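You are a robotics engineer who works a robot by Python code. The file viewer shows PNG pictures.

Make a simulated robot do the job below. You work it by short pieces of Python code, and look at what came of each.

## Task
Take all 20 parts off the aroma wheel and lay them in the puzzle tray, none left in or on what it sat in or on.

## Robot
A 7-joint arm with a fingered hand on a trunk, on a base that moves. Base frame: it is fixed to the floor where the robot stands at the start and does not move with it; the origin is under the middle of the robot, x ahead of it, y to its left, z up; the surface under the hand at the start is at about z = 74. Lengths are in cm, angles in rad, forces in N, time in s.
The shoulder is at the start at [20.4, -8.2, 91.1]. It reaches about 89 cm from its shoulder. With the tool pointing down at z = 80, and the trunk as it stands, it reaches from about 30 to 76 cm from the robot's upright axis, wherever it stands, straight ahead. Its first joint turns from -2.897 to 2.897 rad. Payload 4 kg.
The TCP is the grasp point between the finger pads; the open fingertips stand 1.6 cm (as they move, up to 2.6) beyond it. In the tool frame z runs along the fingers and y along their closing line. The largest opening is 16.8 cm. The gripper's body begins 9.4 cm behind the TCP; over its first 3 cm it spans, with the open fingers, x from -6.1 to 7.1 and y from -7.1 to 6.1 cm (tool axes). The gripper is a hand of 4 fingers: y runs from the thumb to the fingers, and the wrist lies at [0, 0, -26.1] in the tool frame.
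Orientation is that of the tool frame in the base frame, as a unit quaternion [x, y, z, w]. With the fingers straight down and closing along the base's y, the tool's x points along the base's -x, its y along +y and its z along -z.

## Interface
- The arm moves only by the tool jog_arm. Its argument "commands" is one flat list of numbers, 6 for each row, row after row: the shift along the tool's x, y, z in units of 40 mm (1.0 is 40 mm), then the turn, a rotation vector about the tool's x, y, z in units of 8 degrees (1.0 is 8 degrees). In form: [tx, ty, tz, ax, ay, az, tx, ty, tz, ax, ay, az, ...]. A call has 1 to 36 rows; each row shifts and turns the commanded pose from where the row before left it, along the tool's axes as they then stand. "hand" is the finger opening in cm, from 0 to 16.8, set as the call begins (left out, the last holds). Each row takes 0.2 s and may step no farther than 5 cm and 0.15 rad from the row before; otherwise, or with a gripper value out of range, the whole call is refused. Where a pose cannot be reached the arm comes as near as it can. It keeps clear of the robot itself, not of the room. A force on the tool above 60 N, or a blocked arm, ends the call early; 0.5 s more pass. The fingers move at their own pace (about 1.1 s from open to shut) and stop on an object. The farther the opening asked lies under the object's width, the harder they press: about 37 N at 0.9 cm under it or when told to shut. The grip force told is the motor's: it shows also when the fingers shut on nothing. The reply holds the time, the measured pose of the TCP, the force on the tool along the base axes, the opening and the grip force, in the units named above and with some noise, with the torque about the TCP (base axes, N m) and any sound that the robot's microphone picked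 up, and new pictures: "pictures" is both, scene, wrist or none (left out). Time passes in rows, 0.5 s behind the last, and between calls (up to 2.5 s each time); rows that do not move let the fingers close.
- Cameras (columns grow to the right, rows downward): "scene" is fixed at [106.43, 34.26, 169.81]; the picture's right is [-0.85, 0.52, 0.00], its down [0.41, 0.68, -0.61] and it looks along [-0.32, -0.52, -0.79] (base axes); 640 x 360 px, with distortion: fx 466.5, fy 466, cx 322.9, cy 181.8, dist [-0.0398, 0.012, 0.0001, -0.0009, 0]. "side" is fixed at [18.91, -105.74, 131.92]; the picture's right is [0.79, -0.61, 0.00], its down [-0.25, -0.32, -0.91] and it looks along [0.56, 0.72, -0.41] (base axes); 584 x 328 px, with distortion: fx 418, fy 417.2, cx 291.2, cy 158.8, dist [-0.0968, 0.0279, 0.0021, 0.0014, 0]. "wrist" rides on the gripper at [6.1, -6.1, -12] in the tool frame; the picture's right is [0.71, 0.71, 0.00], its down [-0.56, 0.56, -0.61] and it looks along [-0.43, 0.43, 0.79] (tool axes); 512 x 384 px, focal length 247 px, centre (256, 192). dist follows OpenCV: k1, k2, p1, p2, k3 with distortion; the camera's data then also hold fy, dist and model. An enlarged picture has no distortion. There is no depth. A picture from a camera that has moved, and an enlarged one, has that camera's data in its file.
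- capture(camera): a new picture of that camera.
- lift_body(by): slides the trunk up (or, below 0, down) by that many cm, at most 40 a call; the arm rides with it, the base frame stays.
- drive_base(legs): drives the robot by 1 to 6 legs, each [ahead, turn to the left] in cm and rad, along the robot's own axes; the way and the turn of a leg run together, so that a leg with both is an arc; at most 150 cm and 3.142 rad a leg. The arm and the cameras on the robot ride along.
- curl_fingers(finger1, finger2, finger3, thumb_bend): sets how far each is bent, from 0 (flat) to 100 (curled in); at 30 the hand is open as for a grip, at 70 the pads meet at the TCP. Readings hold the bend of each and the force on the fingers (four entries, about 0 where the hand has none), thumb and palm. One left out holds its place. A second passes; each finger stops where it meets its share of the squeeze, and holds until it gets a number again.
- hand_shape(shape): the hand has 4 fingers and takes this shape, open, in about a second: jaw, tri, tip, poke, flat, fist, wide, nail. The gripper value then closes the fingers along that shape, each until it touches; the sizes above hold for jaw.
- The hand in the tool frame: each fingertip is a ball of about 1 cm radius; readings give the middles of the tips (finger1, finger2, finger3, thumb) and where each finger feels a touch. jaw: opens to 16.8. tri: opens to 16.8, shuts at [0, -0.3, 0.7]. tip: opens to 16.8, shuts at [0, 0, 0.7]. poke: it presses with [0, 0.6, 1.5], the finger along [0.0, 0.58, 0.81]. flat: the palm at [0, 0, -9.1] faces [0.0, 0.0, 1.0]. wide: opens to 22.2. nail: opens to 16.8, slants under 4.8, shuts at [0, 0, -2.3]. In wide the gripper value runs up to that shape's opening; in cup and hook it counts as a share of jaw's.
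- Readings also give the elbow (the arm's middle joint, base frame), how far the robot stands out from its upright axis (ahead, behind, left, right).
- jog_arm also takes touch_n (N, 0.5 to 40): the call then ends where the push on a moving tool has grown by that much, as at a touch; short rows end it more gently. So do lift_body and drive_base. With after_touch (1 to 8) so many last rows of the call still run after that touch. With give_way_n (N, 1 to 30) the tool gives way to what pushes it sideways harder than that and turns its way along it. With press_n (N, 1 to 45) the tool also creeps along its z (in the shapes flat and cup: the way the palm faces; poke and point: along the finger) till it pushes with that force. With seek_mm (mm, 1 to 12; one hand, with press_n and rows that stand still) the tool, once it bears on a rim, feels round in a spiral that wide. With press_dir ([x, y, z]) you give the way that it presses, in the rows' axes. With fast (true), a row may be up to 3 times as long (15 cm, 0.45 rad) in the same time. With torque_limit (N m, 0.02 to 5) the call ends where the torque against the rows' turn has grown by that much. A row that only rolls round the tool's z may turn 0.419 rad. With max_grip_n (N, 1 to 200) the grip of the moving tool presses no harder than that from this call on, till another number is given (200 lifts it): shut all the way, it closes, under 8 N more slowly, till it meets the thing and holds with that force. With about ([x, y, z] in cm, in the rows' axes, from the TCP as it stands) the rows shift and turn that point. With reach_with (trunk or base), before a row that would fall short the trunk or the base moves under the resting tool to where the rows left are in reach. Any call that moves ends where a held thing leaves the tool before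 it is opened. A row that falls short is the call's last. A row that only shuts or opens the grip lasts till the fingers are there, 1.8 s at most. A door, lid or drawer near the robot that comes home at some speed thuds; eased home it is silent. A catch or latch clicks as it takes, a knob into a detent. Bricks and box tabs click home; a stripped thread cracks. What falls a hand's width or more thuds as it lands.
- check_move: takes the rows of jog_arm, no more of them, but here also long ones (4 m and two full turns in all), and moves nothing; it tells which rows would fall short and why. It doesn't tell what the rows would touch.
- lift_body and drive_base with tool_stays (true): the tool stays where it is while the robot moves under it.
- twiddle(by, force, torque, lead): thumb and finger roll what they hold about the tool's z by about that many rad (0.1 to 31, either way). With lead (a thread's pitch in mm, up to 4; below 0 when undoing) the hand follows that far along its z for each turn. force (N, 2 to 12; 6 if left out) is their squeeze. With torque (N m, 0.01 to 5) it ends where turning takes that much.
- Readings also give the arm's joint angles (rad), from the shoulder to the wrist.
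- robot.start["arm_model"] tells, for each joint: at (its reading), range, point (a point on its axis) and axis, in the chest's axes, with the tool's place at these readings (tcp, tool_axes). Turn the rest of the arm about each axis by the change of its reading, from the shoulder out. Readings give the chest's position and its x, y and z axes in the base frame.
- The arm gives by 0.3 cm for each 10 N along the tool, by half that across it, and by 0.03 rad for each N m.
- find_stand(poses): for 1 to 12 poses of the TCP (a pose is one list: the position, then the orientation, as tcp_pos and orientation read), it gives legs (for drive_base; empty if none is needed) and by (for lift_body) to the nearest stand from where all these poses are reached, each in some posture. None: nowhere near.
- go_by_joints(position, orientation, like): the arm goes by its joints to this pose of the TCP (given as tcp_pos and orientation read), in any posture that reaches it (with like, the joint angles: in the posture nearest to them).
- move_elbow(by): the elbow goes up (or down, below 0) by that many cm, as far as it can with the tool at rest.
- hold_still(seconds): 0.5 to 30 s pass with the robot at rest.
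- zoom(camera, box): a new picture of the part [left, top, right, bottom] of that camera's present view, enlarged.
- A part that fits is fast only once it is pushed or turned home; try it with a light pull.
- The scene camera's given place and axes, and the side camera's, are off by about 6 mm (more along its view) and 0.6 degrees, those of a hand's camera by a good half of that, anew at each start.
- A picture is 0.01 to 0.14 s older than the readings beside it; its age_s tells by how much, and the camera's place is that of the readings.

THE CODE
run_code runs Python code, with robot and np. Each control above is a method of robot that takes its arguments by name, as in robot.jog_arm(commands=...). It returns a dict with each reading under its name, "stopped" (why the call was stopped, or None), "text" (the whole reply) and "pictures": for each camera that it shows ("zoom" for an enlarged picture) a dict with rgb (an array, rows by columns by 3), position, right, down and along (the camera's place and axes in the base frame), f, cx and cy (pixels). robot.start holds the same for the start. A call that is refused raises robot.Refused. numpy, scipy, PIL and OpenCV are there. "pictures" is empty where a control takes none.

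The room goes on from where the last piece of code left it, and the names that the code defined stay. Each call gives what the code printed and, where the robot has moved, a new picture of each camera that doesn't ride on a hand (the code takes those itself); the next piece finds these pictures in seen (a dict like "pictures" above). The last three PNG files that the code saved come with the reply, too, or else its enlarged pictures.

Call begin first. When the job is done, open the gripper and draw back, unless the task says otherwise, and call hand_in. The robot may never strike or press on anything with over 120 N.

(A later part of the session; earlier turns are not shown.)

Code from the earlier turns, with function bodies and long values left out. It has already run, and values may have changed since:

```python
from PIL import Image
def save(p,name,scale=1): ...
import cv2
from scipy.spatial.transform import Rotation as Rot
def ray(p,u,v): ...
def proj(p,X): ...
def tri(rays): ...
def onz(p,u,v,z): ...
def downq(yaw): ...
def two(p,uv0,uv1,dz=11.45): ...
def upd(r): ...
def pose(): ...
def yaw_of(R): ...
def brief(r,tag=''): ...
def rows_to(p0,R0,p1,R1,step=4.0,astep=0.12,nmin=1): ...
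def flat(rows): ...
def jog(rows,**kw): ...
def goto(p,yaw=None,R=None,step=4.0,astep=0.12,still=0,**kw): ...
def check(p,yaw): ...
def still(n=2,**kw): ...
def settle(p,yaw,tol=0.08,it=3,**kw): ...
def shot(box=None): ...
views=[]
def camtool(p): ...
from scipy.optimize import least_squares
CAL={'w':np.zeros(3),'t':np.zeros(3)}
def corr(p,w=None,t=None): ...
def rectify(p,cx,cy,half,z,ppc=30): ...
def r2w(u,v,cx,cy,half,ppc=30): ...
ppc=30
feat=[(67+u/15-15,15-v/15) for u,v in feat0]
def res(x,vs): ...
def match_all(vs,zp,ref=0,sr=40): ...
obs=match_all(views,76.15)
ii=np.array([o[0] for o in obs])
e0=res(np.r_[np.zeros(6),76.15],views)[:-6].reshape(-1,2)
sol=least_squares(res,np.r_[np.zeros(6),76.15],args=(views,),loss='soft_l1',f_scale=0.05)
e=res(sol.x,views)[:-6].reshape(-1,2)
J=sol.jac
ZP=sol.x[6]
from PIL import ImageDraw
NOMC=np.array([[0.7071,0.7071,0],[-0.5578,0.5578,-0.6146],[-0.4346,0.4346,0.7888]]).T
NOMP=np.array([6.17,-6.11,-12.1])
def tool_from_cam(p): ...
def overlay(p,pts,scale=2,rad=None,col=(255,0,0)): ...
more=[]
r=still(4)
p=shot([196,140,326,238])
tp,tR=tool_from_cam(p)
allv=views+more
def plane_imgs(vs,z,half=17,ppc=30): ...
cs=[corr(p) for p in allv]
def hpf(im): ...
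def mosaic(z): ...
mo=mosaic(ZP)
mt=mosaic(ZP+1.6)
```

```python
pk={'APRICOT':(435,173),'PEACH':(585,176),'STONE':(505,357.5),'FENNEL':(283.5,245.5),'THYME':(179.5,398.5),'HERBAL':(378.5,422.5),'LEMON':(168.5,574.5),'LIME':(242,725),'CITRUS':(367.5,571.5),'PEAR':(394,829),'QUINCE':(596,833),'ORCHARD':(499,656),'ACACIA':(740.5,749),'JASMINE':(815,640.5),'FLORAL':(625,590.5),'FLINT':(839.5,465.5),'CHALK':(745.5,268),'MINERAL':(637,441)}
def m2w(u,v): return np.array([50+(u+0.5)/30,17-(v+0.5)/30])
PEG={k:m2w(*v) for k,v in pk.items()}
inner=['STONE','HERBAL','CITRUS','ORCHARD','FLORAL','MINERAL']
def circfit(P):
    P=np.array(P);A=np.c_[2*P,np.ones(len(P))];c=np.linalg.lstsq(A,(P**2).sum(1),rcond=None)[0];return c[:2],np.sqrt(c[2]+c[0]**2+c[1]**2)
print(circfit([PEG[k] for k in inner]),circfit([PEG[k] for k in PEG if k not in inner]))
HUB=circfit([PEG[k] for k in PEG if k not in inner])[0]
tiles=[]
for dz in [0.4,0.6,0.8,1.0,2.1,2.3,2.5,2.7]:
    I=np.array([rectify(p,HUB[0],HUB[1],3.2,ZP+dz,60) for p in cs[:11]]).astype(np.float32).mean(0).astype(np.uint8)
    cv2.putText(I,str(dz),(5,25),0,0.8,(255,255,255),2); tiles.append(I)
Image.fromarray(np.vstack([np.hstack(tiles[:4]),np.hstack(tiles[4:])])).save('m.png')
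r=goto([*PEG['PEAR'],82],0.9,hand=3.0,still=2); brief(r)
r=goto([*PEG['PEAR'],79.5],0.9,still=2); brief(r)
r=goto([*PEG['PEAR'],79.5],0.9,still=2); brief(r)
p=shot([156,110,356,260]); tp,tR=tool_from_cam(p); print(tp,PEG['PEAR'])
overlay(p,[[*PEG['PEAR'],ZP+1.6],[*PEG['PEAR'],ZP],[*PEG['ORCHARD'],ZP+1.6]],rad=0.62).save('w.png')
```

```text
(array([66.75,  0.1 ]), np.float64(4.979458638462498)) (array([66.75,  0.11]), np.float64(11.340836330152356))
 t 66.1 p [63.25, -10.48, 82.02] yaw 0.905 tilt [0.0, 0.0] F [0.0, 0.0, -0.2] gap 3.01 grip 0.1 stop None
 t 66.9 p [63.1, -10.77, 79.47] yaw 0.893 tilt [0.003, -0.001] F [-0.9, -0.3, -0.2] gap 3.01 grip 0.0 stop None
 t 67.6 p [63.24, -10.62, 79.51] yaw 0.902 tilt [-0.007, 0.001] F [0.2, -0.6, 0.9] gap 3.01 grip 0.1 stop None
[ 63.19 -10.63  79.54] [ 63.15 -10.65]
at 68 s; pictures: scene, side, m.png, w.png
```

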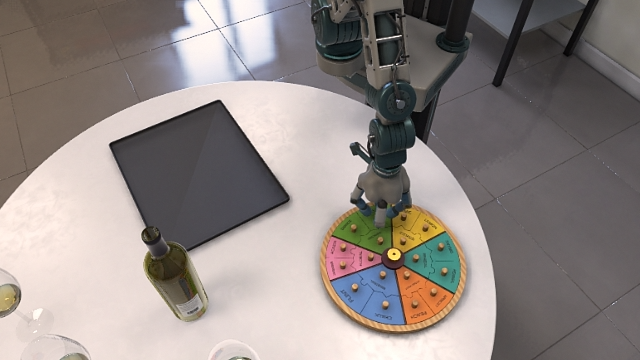

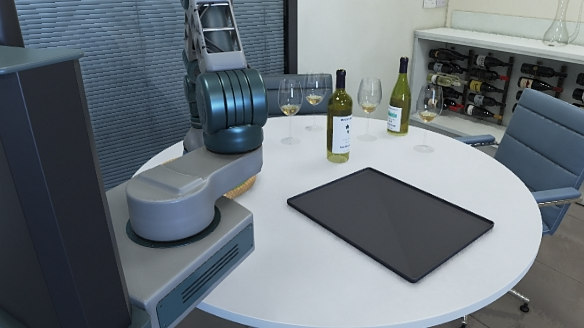

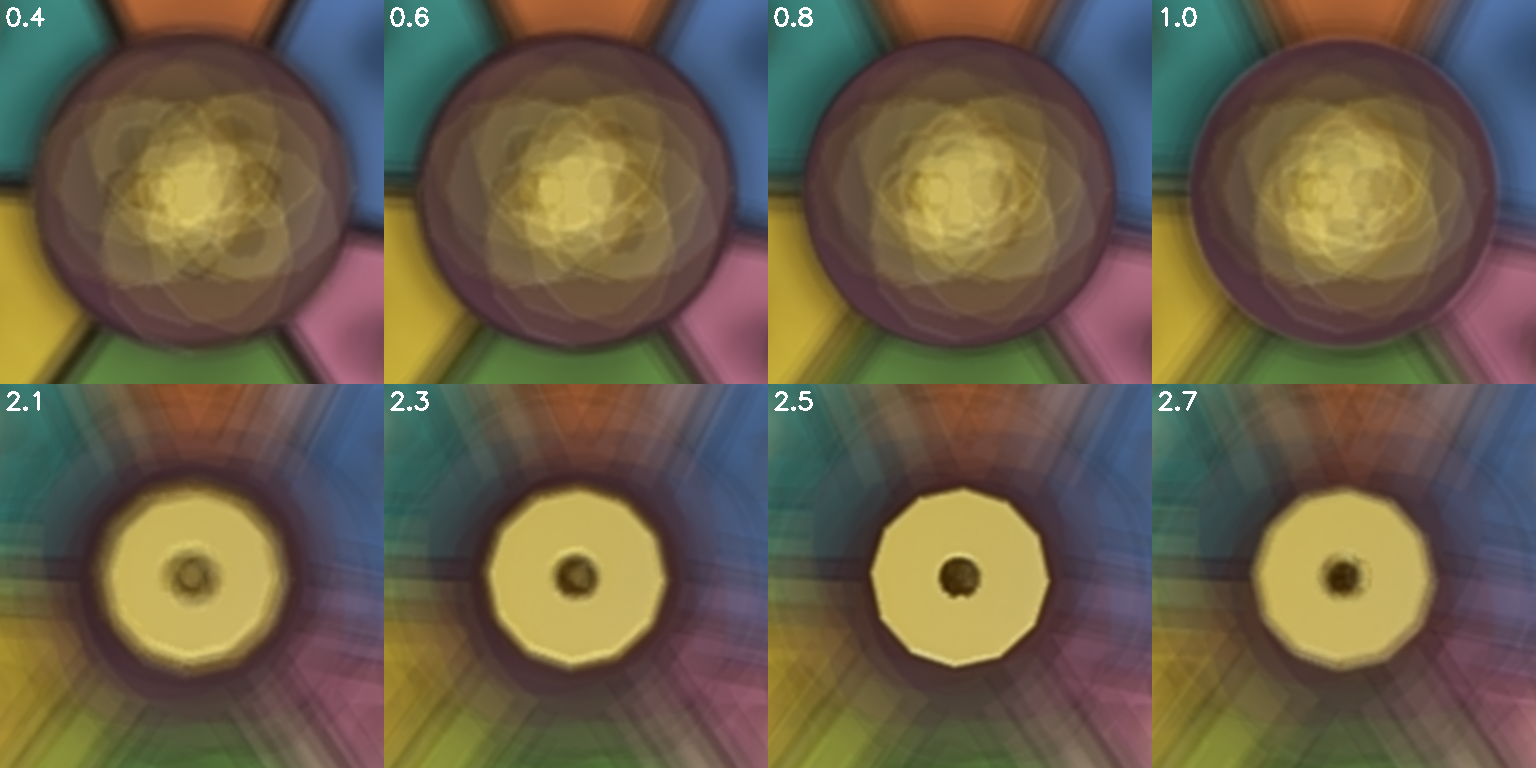

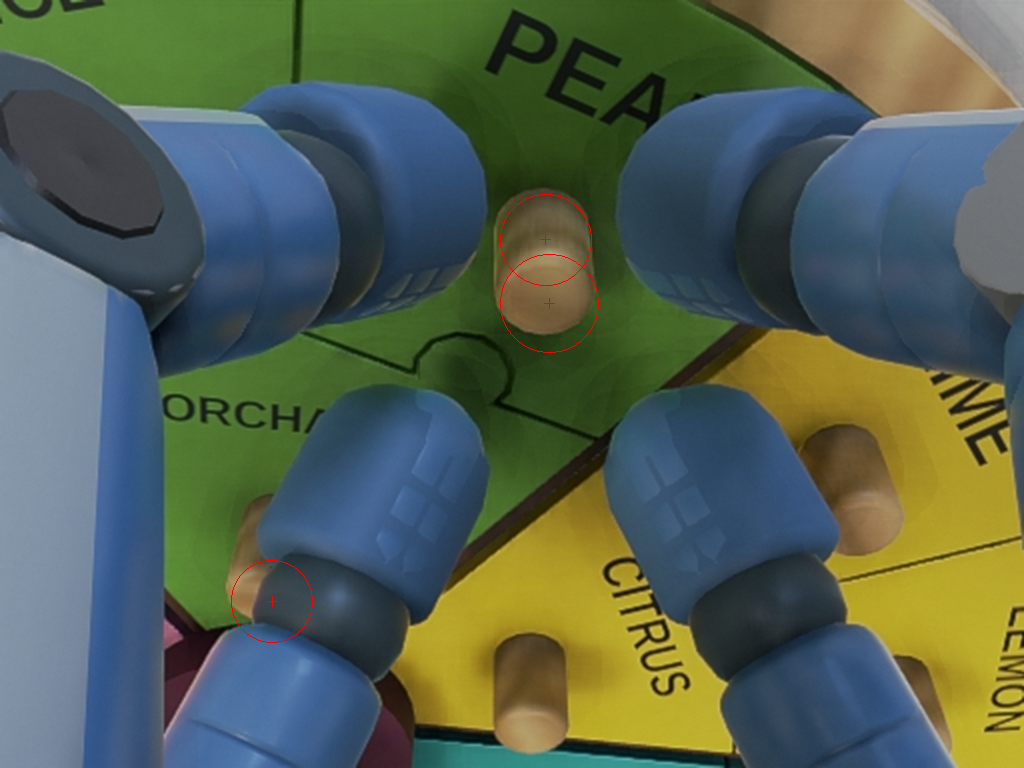

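```python
def down(d,step=0.2,**kw):
    n=int(np.ceil(abs(d)/step)); return jog([[0,0,d/n/4,0,0,0]]*n,**kw)
r=down(2.4,0.15,touch_n=2.5); print(r['text'])
r=still(4); print(r['tcp_pos'],r['mean force'],r['finger forces'],r['fingertips'])
p=shot([156,110,356,260]); tp,tR=tool_from_cam(p); print(tp)
overlay(p,[[*PEG['PEAR'],ZP+1.6],[*PEG['PEAR'],ZP],[*PEG['ORCHARD'],ZP+1.6]],rad=0.62).save('w.png')
```

```text
clock: 70.5
tcp_pos: [63.3, -10.39, 78.14]
orientation: [-0.436, 0.9, 0.003, -0.001]
contact_force: [-0.3, 0.6, 1.6]
wrist_torque: [-0.05, -0.05, 0.04]
finger_gap: 3.03
grip_force: 0.1
shape: jaw
bend: [63.0, 63.0, 63.0, 63.0]
finger forces: [0.0, 0.1, 0.1, 0.0, 1.3, 0.1]
fingertips: [[2.44, -0.05, 0.58], [-0.01, 2.53, 0.61], [-2.54, -0.04, 0.61], [0.0, -2.34, 0.75]]
touch: [-, -, -, [-0.09, -2.45, 1.75]]
joint angles: [0.058, -0.956, 0.632, 2.135, -0.005, 0.375, -1.171]
elbow: [59.8, -23.94, 129.59]
joints allow a turn about the tool's z of: [4.538, -1.745]
trunk travel left (down, up): [-58.8, 0.2]
robot x, y, heading: [33.55, -49.6, 0.405]
stands out: [49.5, 26.0, 31.4, 26.7]
chest position: [33.69, -49.67, 110.4]
chest axes: [[0.9206, 0.3905, 0.0], [-0.3905, 0.9206, -0.0001], [0.0, 0.0001, 1.0]]
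stopped in row 12: the force on the tool changed by as much as was asked; the commanded pose now lies on the row's line, as far along as the tool got
[63.29, -10.39, 78.12] [0.13, 0.35, 1.23] [0.0, 0.1, 0.0, 0.0, 0.7, 0.1] [[2.44, -0.05, 0.58], [-0.01, 2.53, 0.61], [-2.54, -0.04, 0.61], [0.01, -2.45, 0.59]]
[ 63.09 -10.55  77.97]
at 72 s; pictures: scene, side, w.png
```

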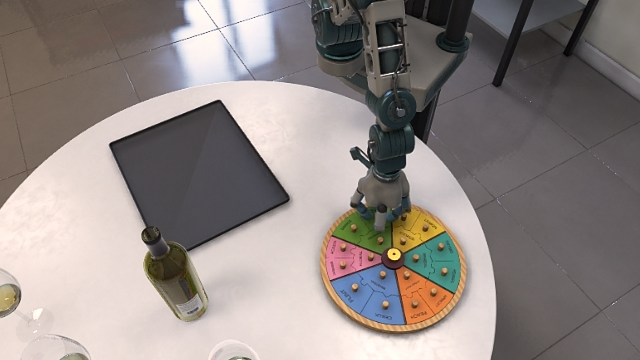

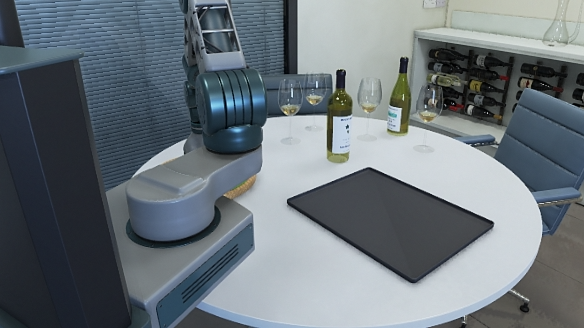

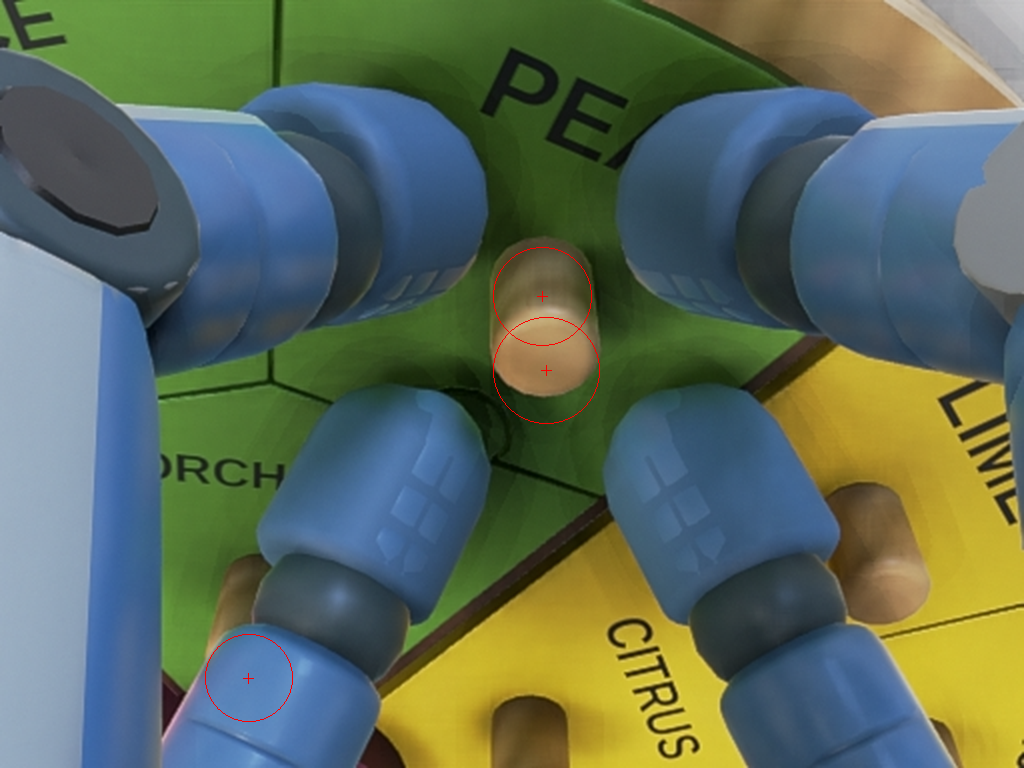

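```python
dzc=-0.2
CAL['t']=CAL['t']+NOMC.T@np.array([0,0,-dzc]); ZP=ZP+dzc
for c_ in cs: c_['position']=c_['position']+[0,0,dzc]
print(ZP,CAL)
r=goto([*PEG['PEAR'],85],0.9,step=2); brief(r)
r=goto([*HUB,85],0.48); brief(r)
r=upd(robot.hand_shape(shape='tip'))
r=still(1,hand=4.2); brief(r); print(r['fingertips'])
r=goto([*HUB,81],0.48,step=1.5,still=2); brief(r)
r=goto([*HUB,81],0.48,still=2); brief(r); print(r['fingertips'])
def circ(c,z,rad,n=48): 
    a=np.linspace(0,2*np.pi,n+1); return np.c_[c[0]+rad*np.cos(a),c[1]+rad*np.sin(a),np.full(n+1,z)]
def draw(p,curves,name,scale=2):
    im=Image.fromarray(p['rgb']).resize((p['rgb'].shape[1]*scale,p['rgb'].shape[0]*scale),Image.LANCZOS); d=ImageDraw.Draw(im)
    q=corr(p) if 'reading' in p else p
    for cv in curves: d.line([tuple(x) for x in proj(q,cv)*scale],fill=(255,0,0))
    if name: im.save(name)
    return im
p=shot([156,90,356,240]); tp,tR=tool_from_cam(p); print(tp)
draw(p,[circ(HUB,ZP+2.5,1.45),circ(HUB,ZP+2.5,0.3),circ(HUB,ZP+0.8,2.55)],'w.png')
```

```text
76.44725734741655 {'w': array([0.  , 0.  , 0.01]), 't': array([-0.51, -0.04,  0.04])}
 t 72.7 p [63.02, -10.8, 84.88] yaw 0.900 tilt [0.004, 0.002] F [0.0, -0.1, 0.6] gap 3.04 grip 0.0 stop None
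 t 73.9 p [66.86, 0.15, 84.99] yaw 0.483 tilt [-0.004, -0.007] F [0.4, -0.2, 0.6] gap 3.04 grip 0.2 stop None
 t 77.2 p [66.89, 0.16, 84.84] yaw 0.485 tilt [-0.001, -0.002] F [-0.5, 0.9, 0.7] gap 4.12 grip 0.1 stop None
[[12.41, 0.02, -1.25], [0.03, 2.95, 0.74], [-12.42, 0.02, -1.3], [-0.02, -2.98, 0.71]]
 t 78.5 p [66.6, 0.05, 81.13] yaw 0.478 tilt [0.0, -0.002] F [-0.3, -0.8, -0.1] gap 4.12 grip 0.2 stop None
 t 79.2 p [66.92, 0.09, 80.88] yaw 0.476 tilt [-0.001, -0.004] F [0.0, 0.7, 0.5] gap 4.12 grip 0.1 stop None
[[12.41, 0.02, -1.25], [0.03, 2.95, 0.74], [-12.48, 0.01, -1.36], [-0.02, -2.98, 0.71]]
[66.72  0.07 80.85]
at 79 s; pictures: scene, side, w.png
```

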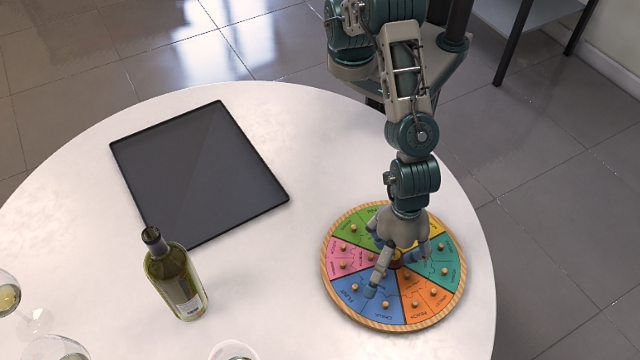

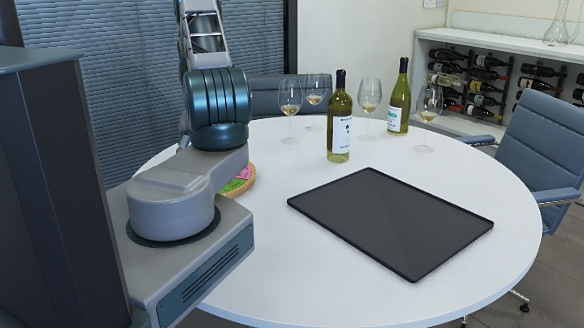

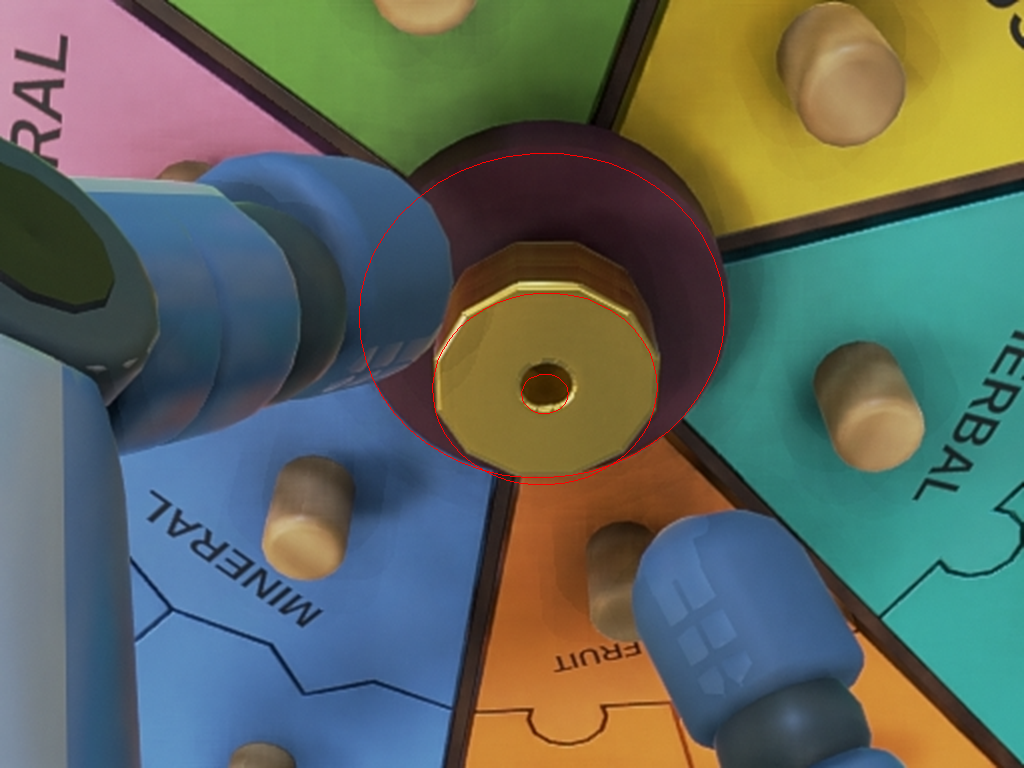

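```python
r=down(1.8,0.3,touch_n=3); brief(r)
r=still(1,hand=0,max_grip_n=5); brief(r)
r=still(4); print(r['text'])
p=shot([156,110,356,260]); tp,tR=tool_from_cam(p); print(tp)
draw(p,[circ(HUB,ZP+2.5,1.45),circ(HUB,ZP+2.5,0.3),circ(HUB,ZP+0.8,2.55)],'w.png')
```

```text
t 80.8 p [66.71, 0.16, 79.4] yaw 0.476 tilt [-0.001, -0.004] F [-0.2, -0.4, 0.0] gap 4.12 grip 0.1 stop None
 t 82.3 p [66.73, 0.09, 79.32] yaw 0.476 tilt [-0.001, -0.004] F [0.9, -1.4, 0.6] gap 2.28 grip 4.9 stop None
clock: 83.3
tcp_pos: [66.72, 0.1, 79.33]
orientation: [-0.236, 0.972, -0.002, 0.0]
contact_force: [-0.1, -2.1, 0.0]
mean force: [0.72, -1.81, -0.1]
wrist_torque: [0.01, 0.01, -0.05]
finger_gap: 2.28
grip_force: 4.5
shape: tip
bend: [23.0, 64.0, 23.0, 65.0]
finger forces: [0.1, 4.6, 0.1, 0.0, 7.0, 0.0]
fingertips: [[10.29, 0.04, 0.24], [-0.01, 2.09, 0.66], [-10.31, 0.11, 0.17], [0.02, -2.12, 0.59]]
touch: [-, [0.09, 1.4, 0.72], -, [-0.15, -1.4, 0.73]]
joint angles: [-0.138, -0.7, 0.796, 1.709, 0.002, 0.641, -0.808]
elbow: [60.2, -18.6, 126.1]
joints allow a turn about the tool's z of: [4.014, -2.269]
trunk travel left (down, up): [-58.8, 0.2]
robot x, y, heading: [33.55, -49.6, 0.405]
stands out: [61.5, 26.0, 40.0, 26.7]
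chest position: [33.7, -49.68, 110.4]
chest axes: [[0.9206, 0.3905, -0.0001], [-0.3905, 0.9206, 0.0], [0.0001, 0.0, 1.0]]
[66.78  0.06 79.22]
at 83 s; pictures: scene, side, w.png
```

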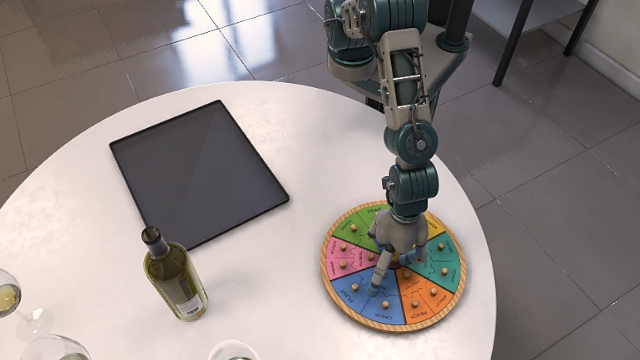

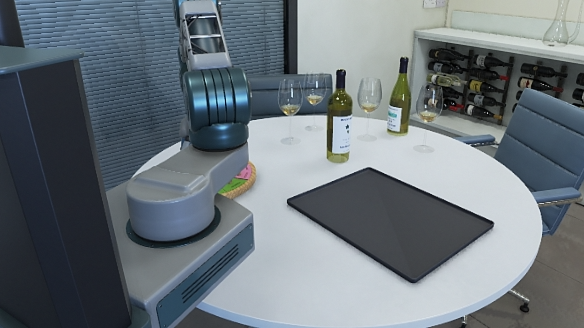

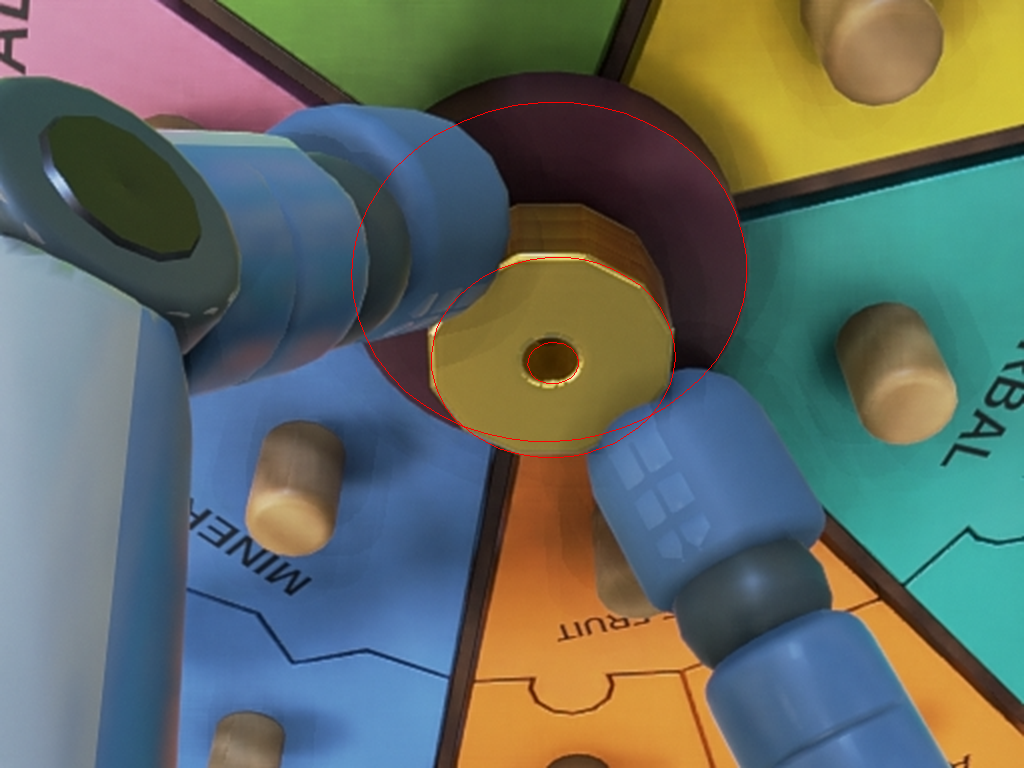

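```python
r=still(1,hand=3.4)
r=jog([[0,-0.05/4,0.25/4,0,0,0],[0]*6,[0]*6]); brief(r)
p0=shot([156,110,356,260])
r=upd(robot.twiddle(by=-6.28,lead=-1.0,force=6)); print(r['text'])
p=shot([156,110,356,260]); tp,tR=tool_from_cam(p); print(tp)
draw(p,[circ(HUB,ZP+2.5,1.45),circ(HUB,ZP+2.5,0.3),circ(HUB,ZP+0.8,2.55)],'w.png')
```

```text
t 85.5 p [66.88, 0.12, 79.01] yaw 0.476 tilt [0.0, -0.002] F [-0.5, -0.4, -0.2] gap 3.42 grip 0.1 stop None
clock: 119.4
tcp_pos: [66.88, 0.13, 78.97]
orientation: [-0.238, 0.971, 0.001, -0.003]
contact_force: [-1.2, -0.2, -0.6]
mean force: [0.06, -0.11, -0.1]
wrist_torque: [-0.02, 0.06, 0.0]
finger_gap: 3.41
grip_force: 0.2
shape: tip
bend: [5.0, 62.0, 5.0, 62.0]
finger forces: [0.1, 0.0, 0.0, 0.0, 0.1, 0.0]
fingertips: [[12.31, 0.02, -1.17], [-0.01, 2.55, 0.59], [-12.43, 0.05, -1.19], [-0.02, -2.62, 0.76]]
joint angles: [-0.199, -0.611, 0.782, 1.747, -0.007, 0.614, -0.836]
elbow: [60.03, -18.26, 126.53]
trunk travel left (down, up): [-58.8, 0.2]
robot x, y, heading: [33.55, -49.6, 0.405]
stands out: [63.7, 26.0, 40.3, 26.7]
chest position: [33.69, -49.66, 110.4]
chest axes: [[0.9206, 0.3906, 0.0], [-0.3906, 0.9206, -0.0002], [0.0, 0.0002, 1.0]]
fingers rolled: -6.283
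strokes: 4
[66.82 -0.01 79.03]
at 119 s; pictures: scene, side, w.png
```

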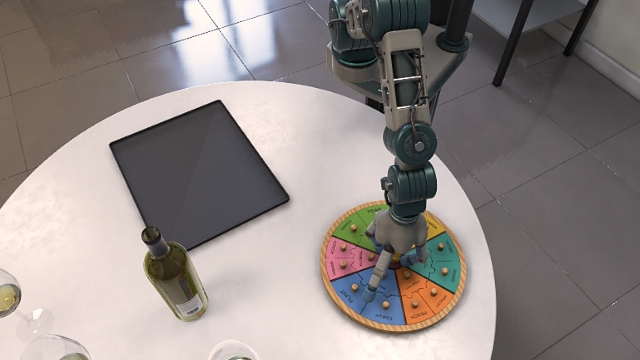

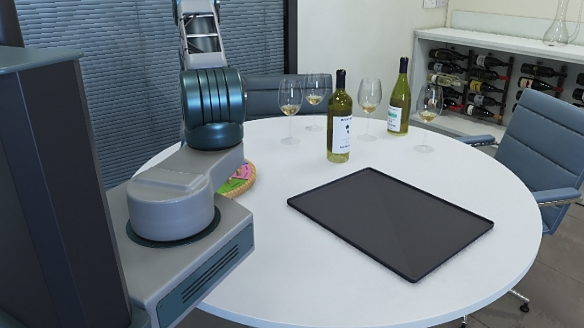

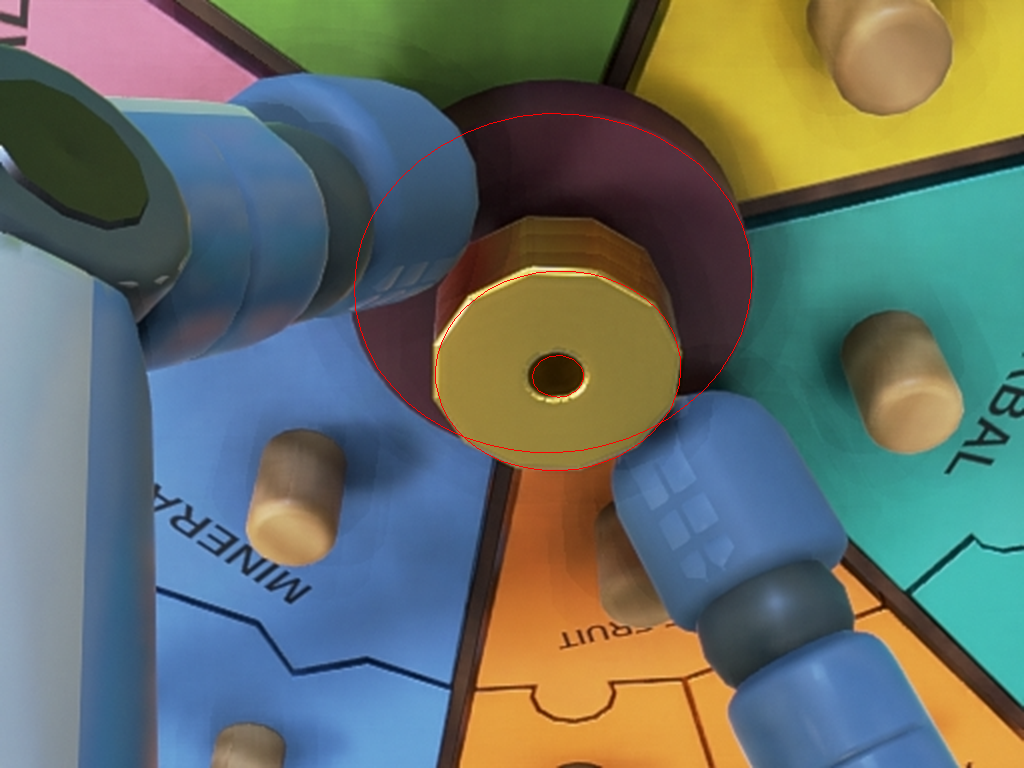

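```python
def shift_between(pa,pb,box,sr=25):
    A=cv2.cvtColor(pa['rgb'],cv2.COLOR_RGB2GRAY).astype(np.float32);B=cv2.cvtColor(pb['rgb'],cv2.COLOR_RGB2GRAY).astype(np.float32)
    x0,y0,x1,y1=box; Bp=cv2.copyMakeBorder(B,sr,sr,sr,sr,cv2.BORDER_REPLICATE)
    m=cv2.matchTemplate(Bp[y0:y1+2*sr,x0:x1+2*sr],A[y0:y1,x0:x1],cv2.TM_CCOEFF_NORMED); _,mx,_,(a_,b_)=cv2.minMaxLoc(m)
    da=0.5*(m[b_,a_-1]-m[b_,a_+1])/(m[b_,a_-1]-2*mx+m[b_,a_+1]); db=0.5*(m[b_-1,a_]-m[b_+1,a_])/(m[b_-1,a_]-2*mx+m[b_+1,a_])
    return np.array([a_+da-sr,b_+db-sr]),mx
def nutrise(pb):
    for nm,bx in [('hole',(258,168,300,208)),('herbal',(415,150,490,235)),('mineral',(115,210,180,290)),('cap',(300,40,380,115))]:
        print(nm,shift_between(p0,pb,bx))
nutrise(p)
r=upd(robot.twiddle(by=-12.3,lead=-1.0,force=6)); print(r['text'])
p=shot([156,110,356,260]); tp,tR=tool_from_cam(p); print(tp); nutrise(p)
draw(p,[circ(HUB,ZP+2.5,1.45),circ(HUB,ZP+2.5,0.3),circ(HUB,ZP+0.8,2.55)],'w.png')
```

```text
hole (array([0.08, 2.87], dtype=float32), 0.989340603351593)
herbal (array([-1.79, -0.09], dtype=float32), 0.9932824373245239)
mineral (array([-0.29, -0.21], dtype=float32), 0.9932507872581482)
cap (array([-0.94,  1.05], dtype=float32), 0.9971839189529419)
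clock: 179.1
tcp_pos: [66.77, 0.21, 79.15]
orientation: [-0.111, 0.994, 0.0, -0.006]
contact_force: [-0.6, 0.7, 0.8]
mean force: [0.03, -0.16, 0.16]
wrist_torque: [0.02, -0.01, -0.02]
finger_gap: 3.42
grip_force: 0.1
shape: tip
bend: [5.0, 62.0, 6.0, 62.0]
finger forces: [0.0, 0.0, 0.1, 0.0, 0.0, 0.0]
fingertips: [[12.31, 0.02, -1.17], [-0.01, 2.55, 0.59], [-12.28, 0.02, -1.2], [-0.05, -2.72, 0.68]]
joint angles: [-0.288, -0.49, 0.763, 1.778, -0.01, 0.606, -0.607]
elbow: [59.87, -17.14, 126.72]
trunk travel left (down, up): [-58.8, 0.2]
robot x, y, heading: [33.55, -49.6, 0.405]
stands out: [63.6, 26.0, 40.4, 26.7]
chest position: [33.69, -49.66, 110.4]
chest axes: [[0.9206, 0.3906, 0.0], [-0.3906, 0.9206, -0.0002], [0.0, 0.0002, 1.0]]
fingers rolled: -12.305
strokes: 6
[66.75 -0.   79.1 ]
hole (array([-2.65,  2.77], dtype=float32), 0.9623948335647583)
herbal (array([  4.64, -24.55], dtype=float32), 0.5695284605026245)
Traceback (most recent call last):
  File "code21", line 12, in <module>
    p=shot([156,110,356,260]); tp,tR=tool_from_cam(p); print(tp); nutrise(p)
                                                                  ~~~~~~~^^^
  File "code21", line 9, in nutrise
    print(nm,shift_between(p0,pb,bx))
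             ~~~~~~~~~~~~~^^^^^^^^^^
  File "code21", line 5, in shift_between
    da=0.5*(m[b_,a_-1]-m[b_,a_+1])/(m[b_,a_-1]-2*mx+m[b_,a_+1]); db=0.5*(m[b_-1,a_]-m[b_+1,a_])/(m[b_-1,a_]-2*mx+m[b_+1,a_])
                       ~^^^^^^^^^
IndexError: index 51 is out of bounds for axis 1 with size 51
at 179 s; pictures: scene, side, 139_zoom.png
```

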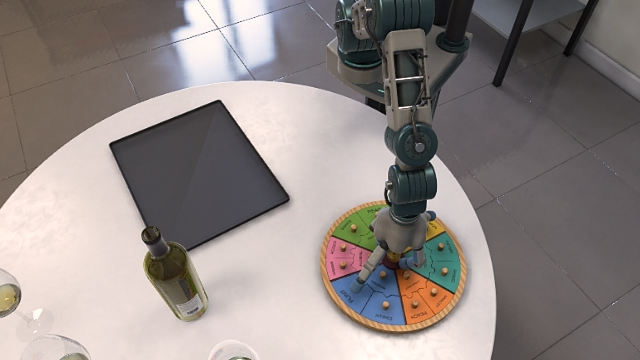

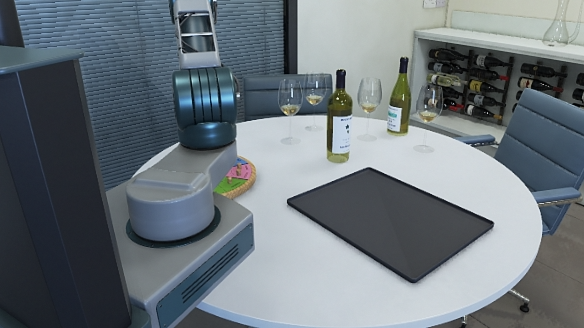

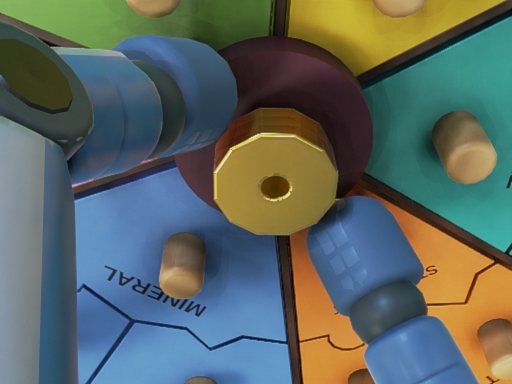

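```python
def darklines(im):
    g=cv2.cvtColor(im,cv2.COLOR_RGB2GRAY).astype(np.float32)
    m=cv2.erode((g>0).astype(np.uint8),np.ones((15,15)))
    bh=cv2.morphologyEx(g,cv2.MORPH_BLACKHAT,np.ones((7,7)))/(cv2.GaussianBlur(g,(0,0),4)+15)
    return cv2.GaussianBlur(bh*m,(0,0),1.0)
MOREF=darklines(mo)
yy,xx=np.mgrid[:1020,:1020]
for k,(u,v) in pk.items(): MOREF[np.hypot(xx-u,yy-v)<32]=0
MOREF[np.hypot(xx-502,yy-506)<90]=0; MOREF[np.hypot(xx-502,yy-506)>455]=0
def register(p,ref=None,sr=14):
    ref=MOREF if ref is None else ref
    q=corr(p); h=darklines(rectify(q,67,0,17,ZP,30))
    m=cv2.matchTemplate(ref,h[sr:-sr,sr:-sr],cv2.TM_CCORR); _,mx,_,(a_,b_)=cv2.minMaxLoc(m)
    if a_ in(0,2*sr) or b_ in (0,2*sr): return q,None
    da=0.5*(m[b_,a_-1]-m[b_,a_+1])/(m[b_,a_-1]-2*mx+m[b_,a_+1]); db=0.5*(m[b_-1,a_]-m[b_+1,a_])/(m[b_-1,a_]-2*mx+m[b_+1,a_])
    s_=np.array([(a_+da-sr)/30,-(b_+db-sr)/30,0]); q['position']=q['position']+s_; q.pop('reading',None)
    return q,s_
def nutz(p):
    q,s_=register(p)
    uv=np.array([278.5,187.0])+0
    sh,mx=shift_between(p0,p,(260,169,298,203),sr=30)
    uv=uv+sh
    o,d=ray(q,*uv); t=((HUB-o[:2])@d[:2])/(d[:2]@d[:2]); X=o+t*d
    return np.round(X,2),None if s_ is None else s_.round(2),round(mx,2)
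save(p0,'p0.png',2)
print(nutz(p0),nutz(p))
draw(register(p)[0],[circ(HUB,ZP+2.5,1.45),circ(HUB,ZP+2.5,0.3),circ(HUB,ZP+0.8,2.55)],'w.png')
```

```text
(array([66.75,  0.11, 79.03]), array([-0.01,  0.14,  0.  ]), 1.0) (array([66.78,  0.1 , 79.31]), array([0.08, 0.16, 0.  ]), 0.96)
at 179 s; pictures: p0.png, w.png
```

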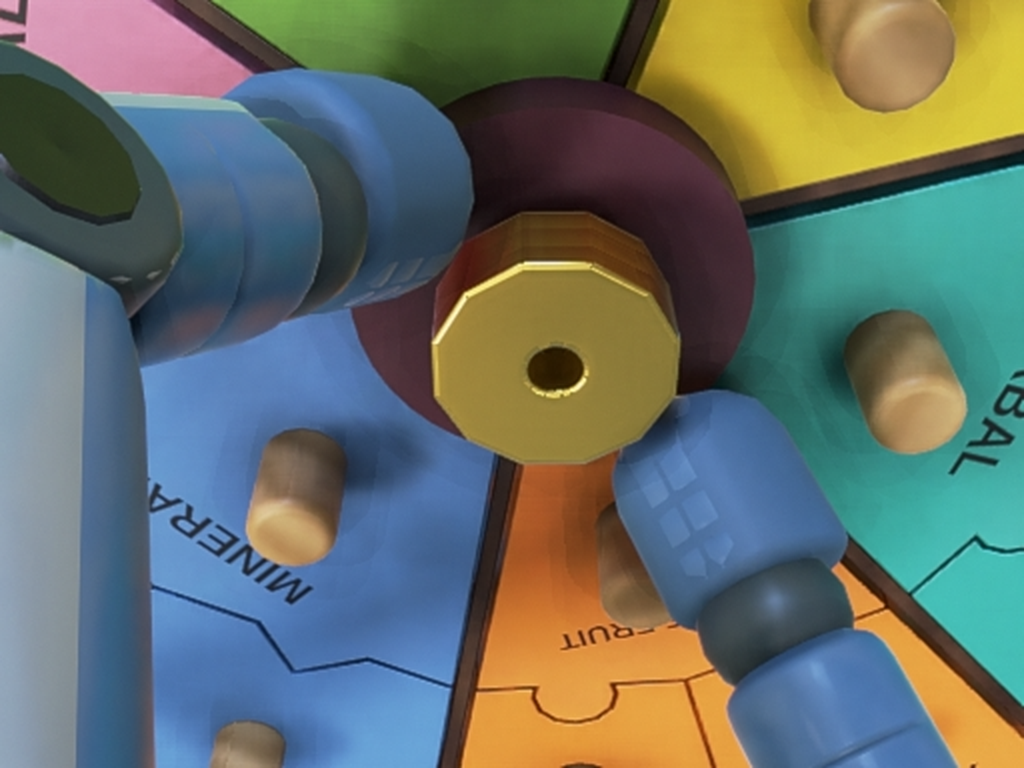

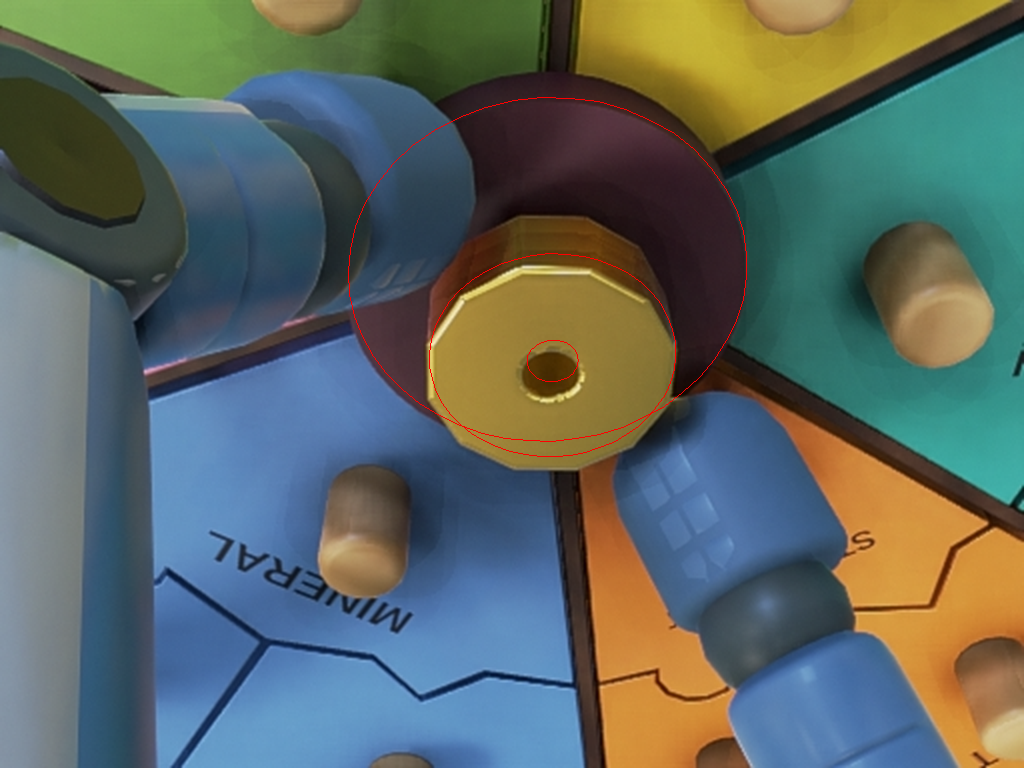

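```python
r=upd(robot.twiddle(by=-18.85,lead=-1.0,force=6)); print(r['text'])
p=shot([156,110,356,260]); tp,tR=tool_from_cam(p); print(tp)
draw(register(p)[0],[circ(HUB,ZP+2.5,1.45),circ(HUB,ZP+2.5,0.3),circ(HUB,ZP+0.8,2.55)],'w.png')
print(nutz(p))
```

```text
clock: 213.1
tcp_pos: [66.78, 0.05, 79.85]
orientation: [0.918, -0.396, -0.002, 0.004]
contact_force: [0.0, -0.3, -1.2]
wrist_torque: [0.0, 0.0, -0.02]
finger_gap: 2.7
grip_force: 5.8
shape: tip
bend: [27.0, 65.0, 27.0, 64.0]
finger forces: [0.1, 5.0, 0.0, 0.1, 5.0, 0.0]
fingertips: [[9.75, 0.0, 0.46], [0.02, 2.09, 0.67], [-9.79, -0.01, 0.51], [0.01, -2.07, 0.65]]
touch: [-, [0.14, 1.33, 0.58], -, [-0.09, -1.34, 0.63]]
joint angles: [-0.086, -0.763, 0.796, 1.681, -0.005, 0.672, -2.646]
elbow: [60.43, -19.55, 126.36]
trunk travel left (down, up): [-58.8, 0.2]
robot x, y, heading: [33.55, -49.6, 0.405]
stands out: [60.5, 26.0, 43.4, 26.7]
chest position: [33.69, -49.65, 110.4]
chest axes: [[0.9206, 0.3906, -0.0001], [-0.3906, 0.9206, -0.0002], [0.0, 0.0002, 1.0]]
fingers rolled: -8.378
strokes: 4
stopped: it has come off its thread and is still held
[66.62 -0.08 79.76]
(array([66.76, -0.04, 80.11]), array([0.04, 0.12, 0.  ]), 0.86)
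at 213 s; pictures: scene, side, w.png
```

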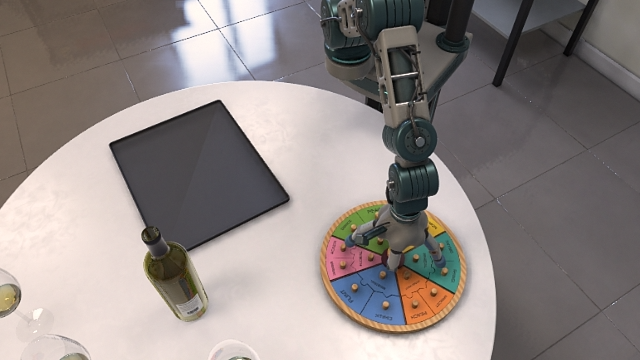

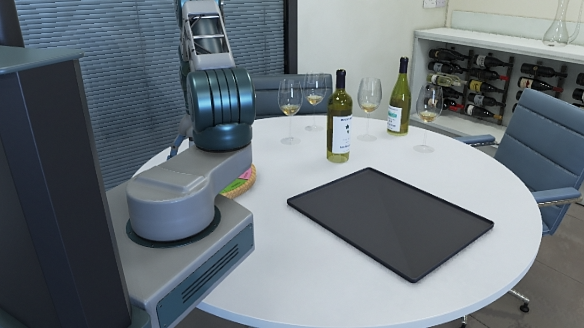

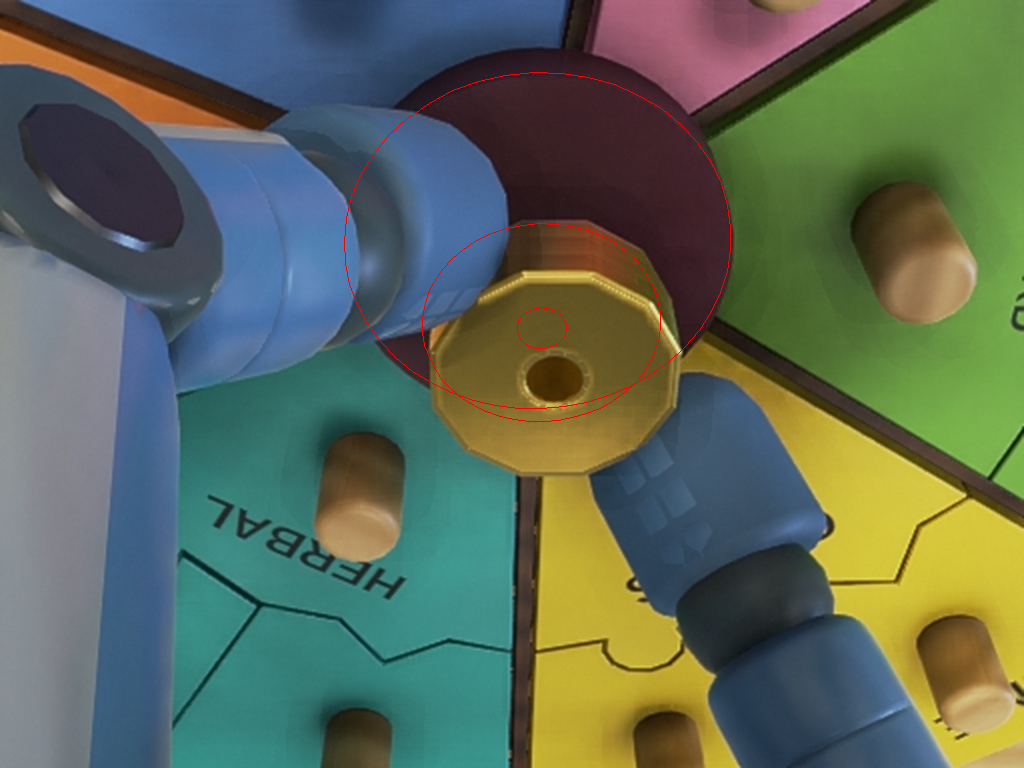

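```python
r=down(-2,0.3,touch_n=5); brief(r)
r=down(-6,1.5); brief(r); print(r['touch'] if 'touch' in r else None, r['finger forces'])
p=shot([156,40,356,260]); save(p,'w.png',2)
r=goto([80,-30,94],0.3,step=3,astep=0.14,still=2); brief(r); print(r['text'])
tv=[shot()]; save(tv[-1],'w2.png',2)
```

```text
t 215.0 p [66.74, 0.14, 81.99] yaw 2.327 tilt [-0.007, -0.006] F [-1.1, -0.4, -0.6] gap 2.69 grip 5.0 stop None
 t 216.3 p [66.84, 0.06, 87.71] yaw 2.327 tilt [-0.007, -0.006] F [0.0, -0.5, -0.7] gap 2.69 grip 4.6 stop None
[None, [0.09, 1.35, 0.65], None, [-0.11, -1.33, 0.71]] [0.1, 4.5, 0.0, 0.1, 4.4, 0.0]
 t 219.9 p [79.92, -29.78, 94.04] yaw 0.305 tilt [-0.0, 0.002] F [-0.5, 0.3, -1.2] gap 2.69 grip 5.4 stop None
clock: 219.9
tcp_pos: [79.92, -29.78, 94.04]
orientation: [-0.152, 0.988, 0.001, 0.0]
contact_force: [-0.5, 0.3, -1.2]
mean force: [0.1, -0.34, -0.63]
wrist_torque: [-0.01, 0.01, 0.0]
finger_gap: 2.69
grip_force: 5.4
shape: tip
bend: [24.0, 64.0, 24.0, 64.0]
finger forces: [0.1, 4.3, 0.0, 0.0, 4.2, 0.1]
fingertips: [[10.1, 0.05, 0.33], [0.04, 2.18, 0.67], [-10.11, 0.02, 0.3], [0.01, -2.07, 0.65]]
touch: [-, [0.09, 1.39, 0.61], -, [-0.1, -1.38, 0.68]]
joint angles: [0.3, -0.476, 0.056, 2.241, -0.002, 0.843, -1.299]
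elbow: [59.56, -42.89, 136.21]
joints allow a turn about the tool's z of: [4.712, -1.745]
trunk travel left (down, up): [-58.8, 0.2]
robot x, y, heading: [33.55, -49.6, 0.405]
stands out: [61.7, 26.0, 26.7, 26.7]
chest position: [33.69, -49.65, 110.4]
chest axes: [[0.9206, 0.3905, -0.0001], [-0.3905, 0.9206, -0.0003], [0.0, 0.0003, 1.0]]
at 220 s; pictures: scene, side, w.png, w2.png
```

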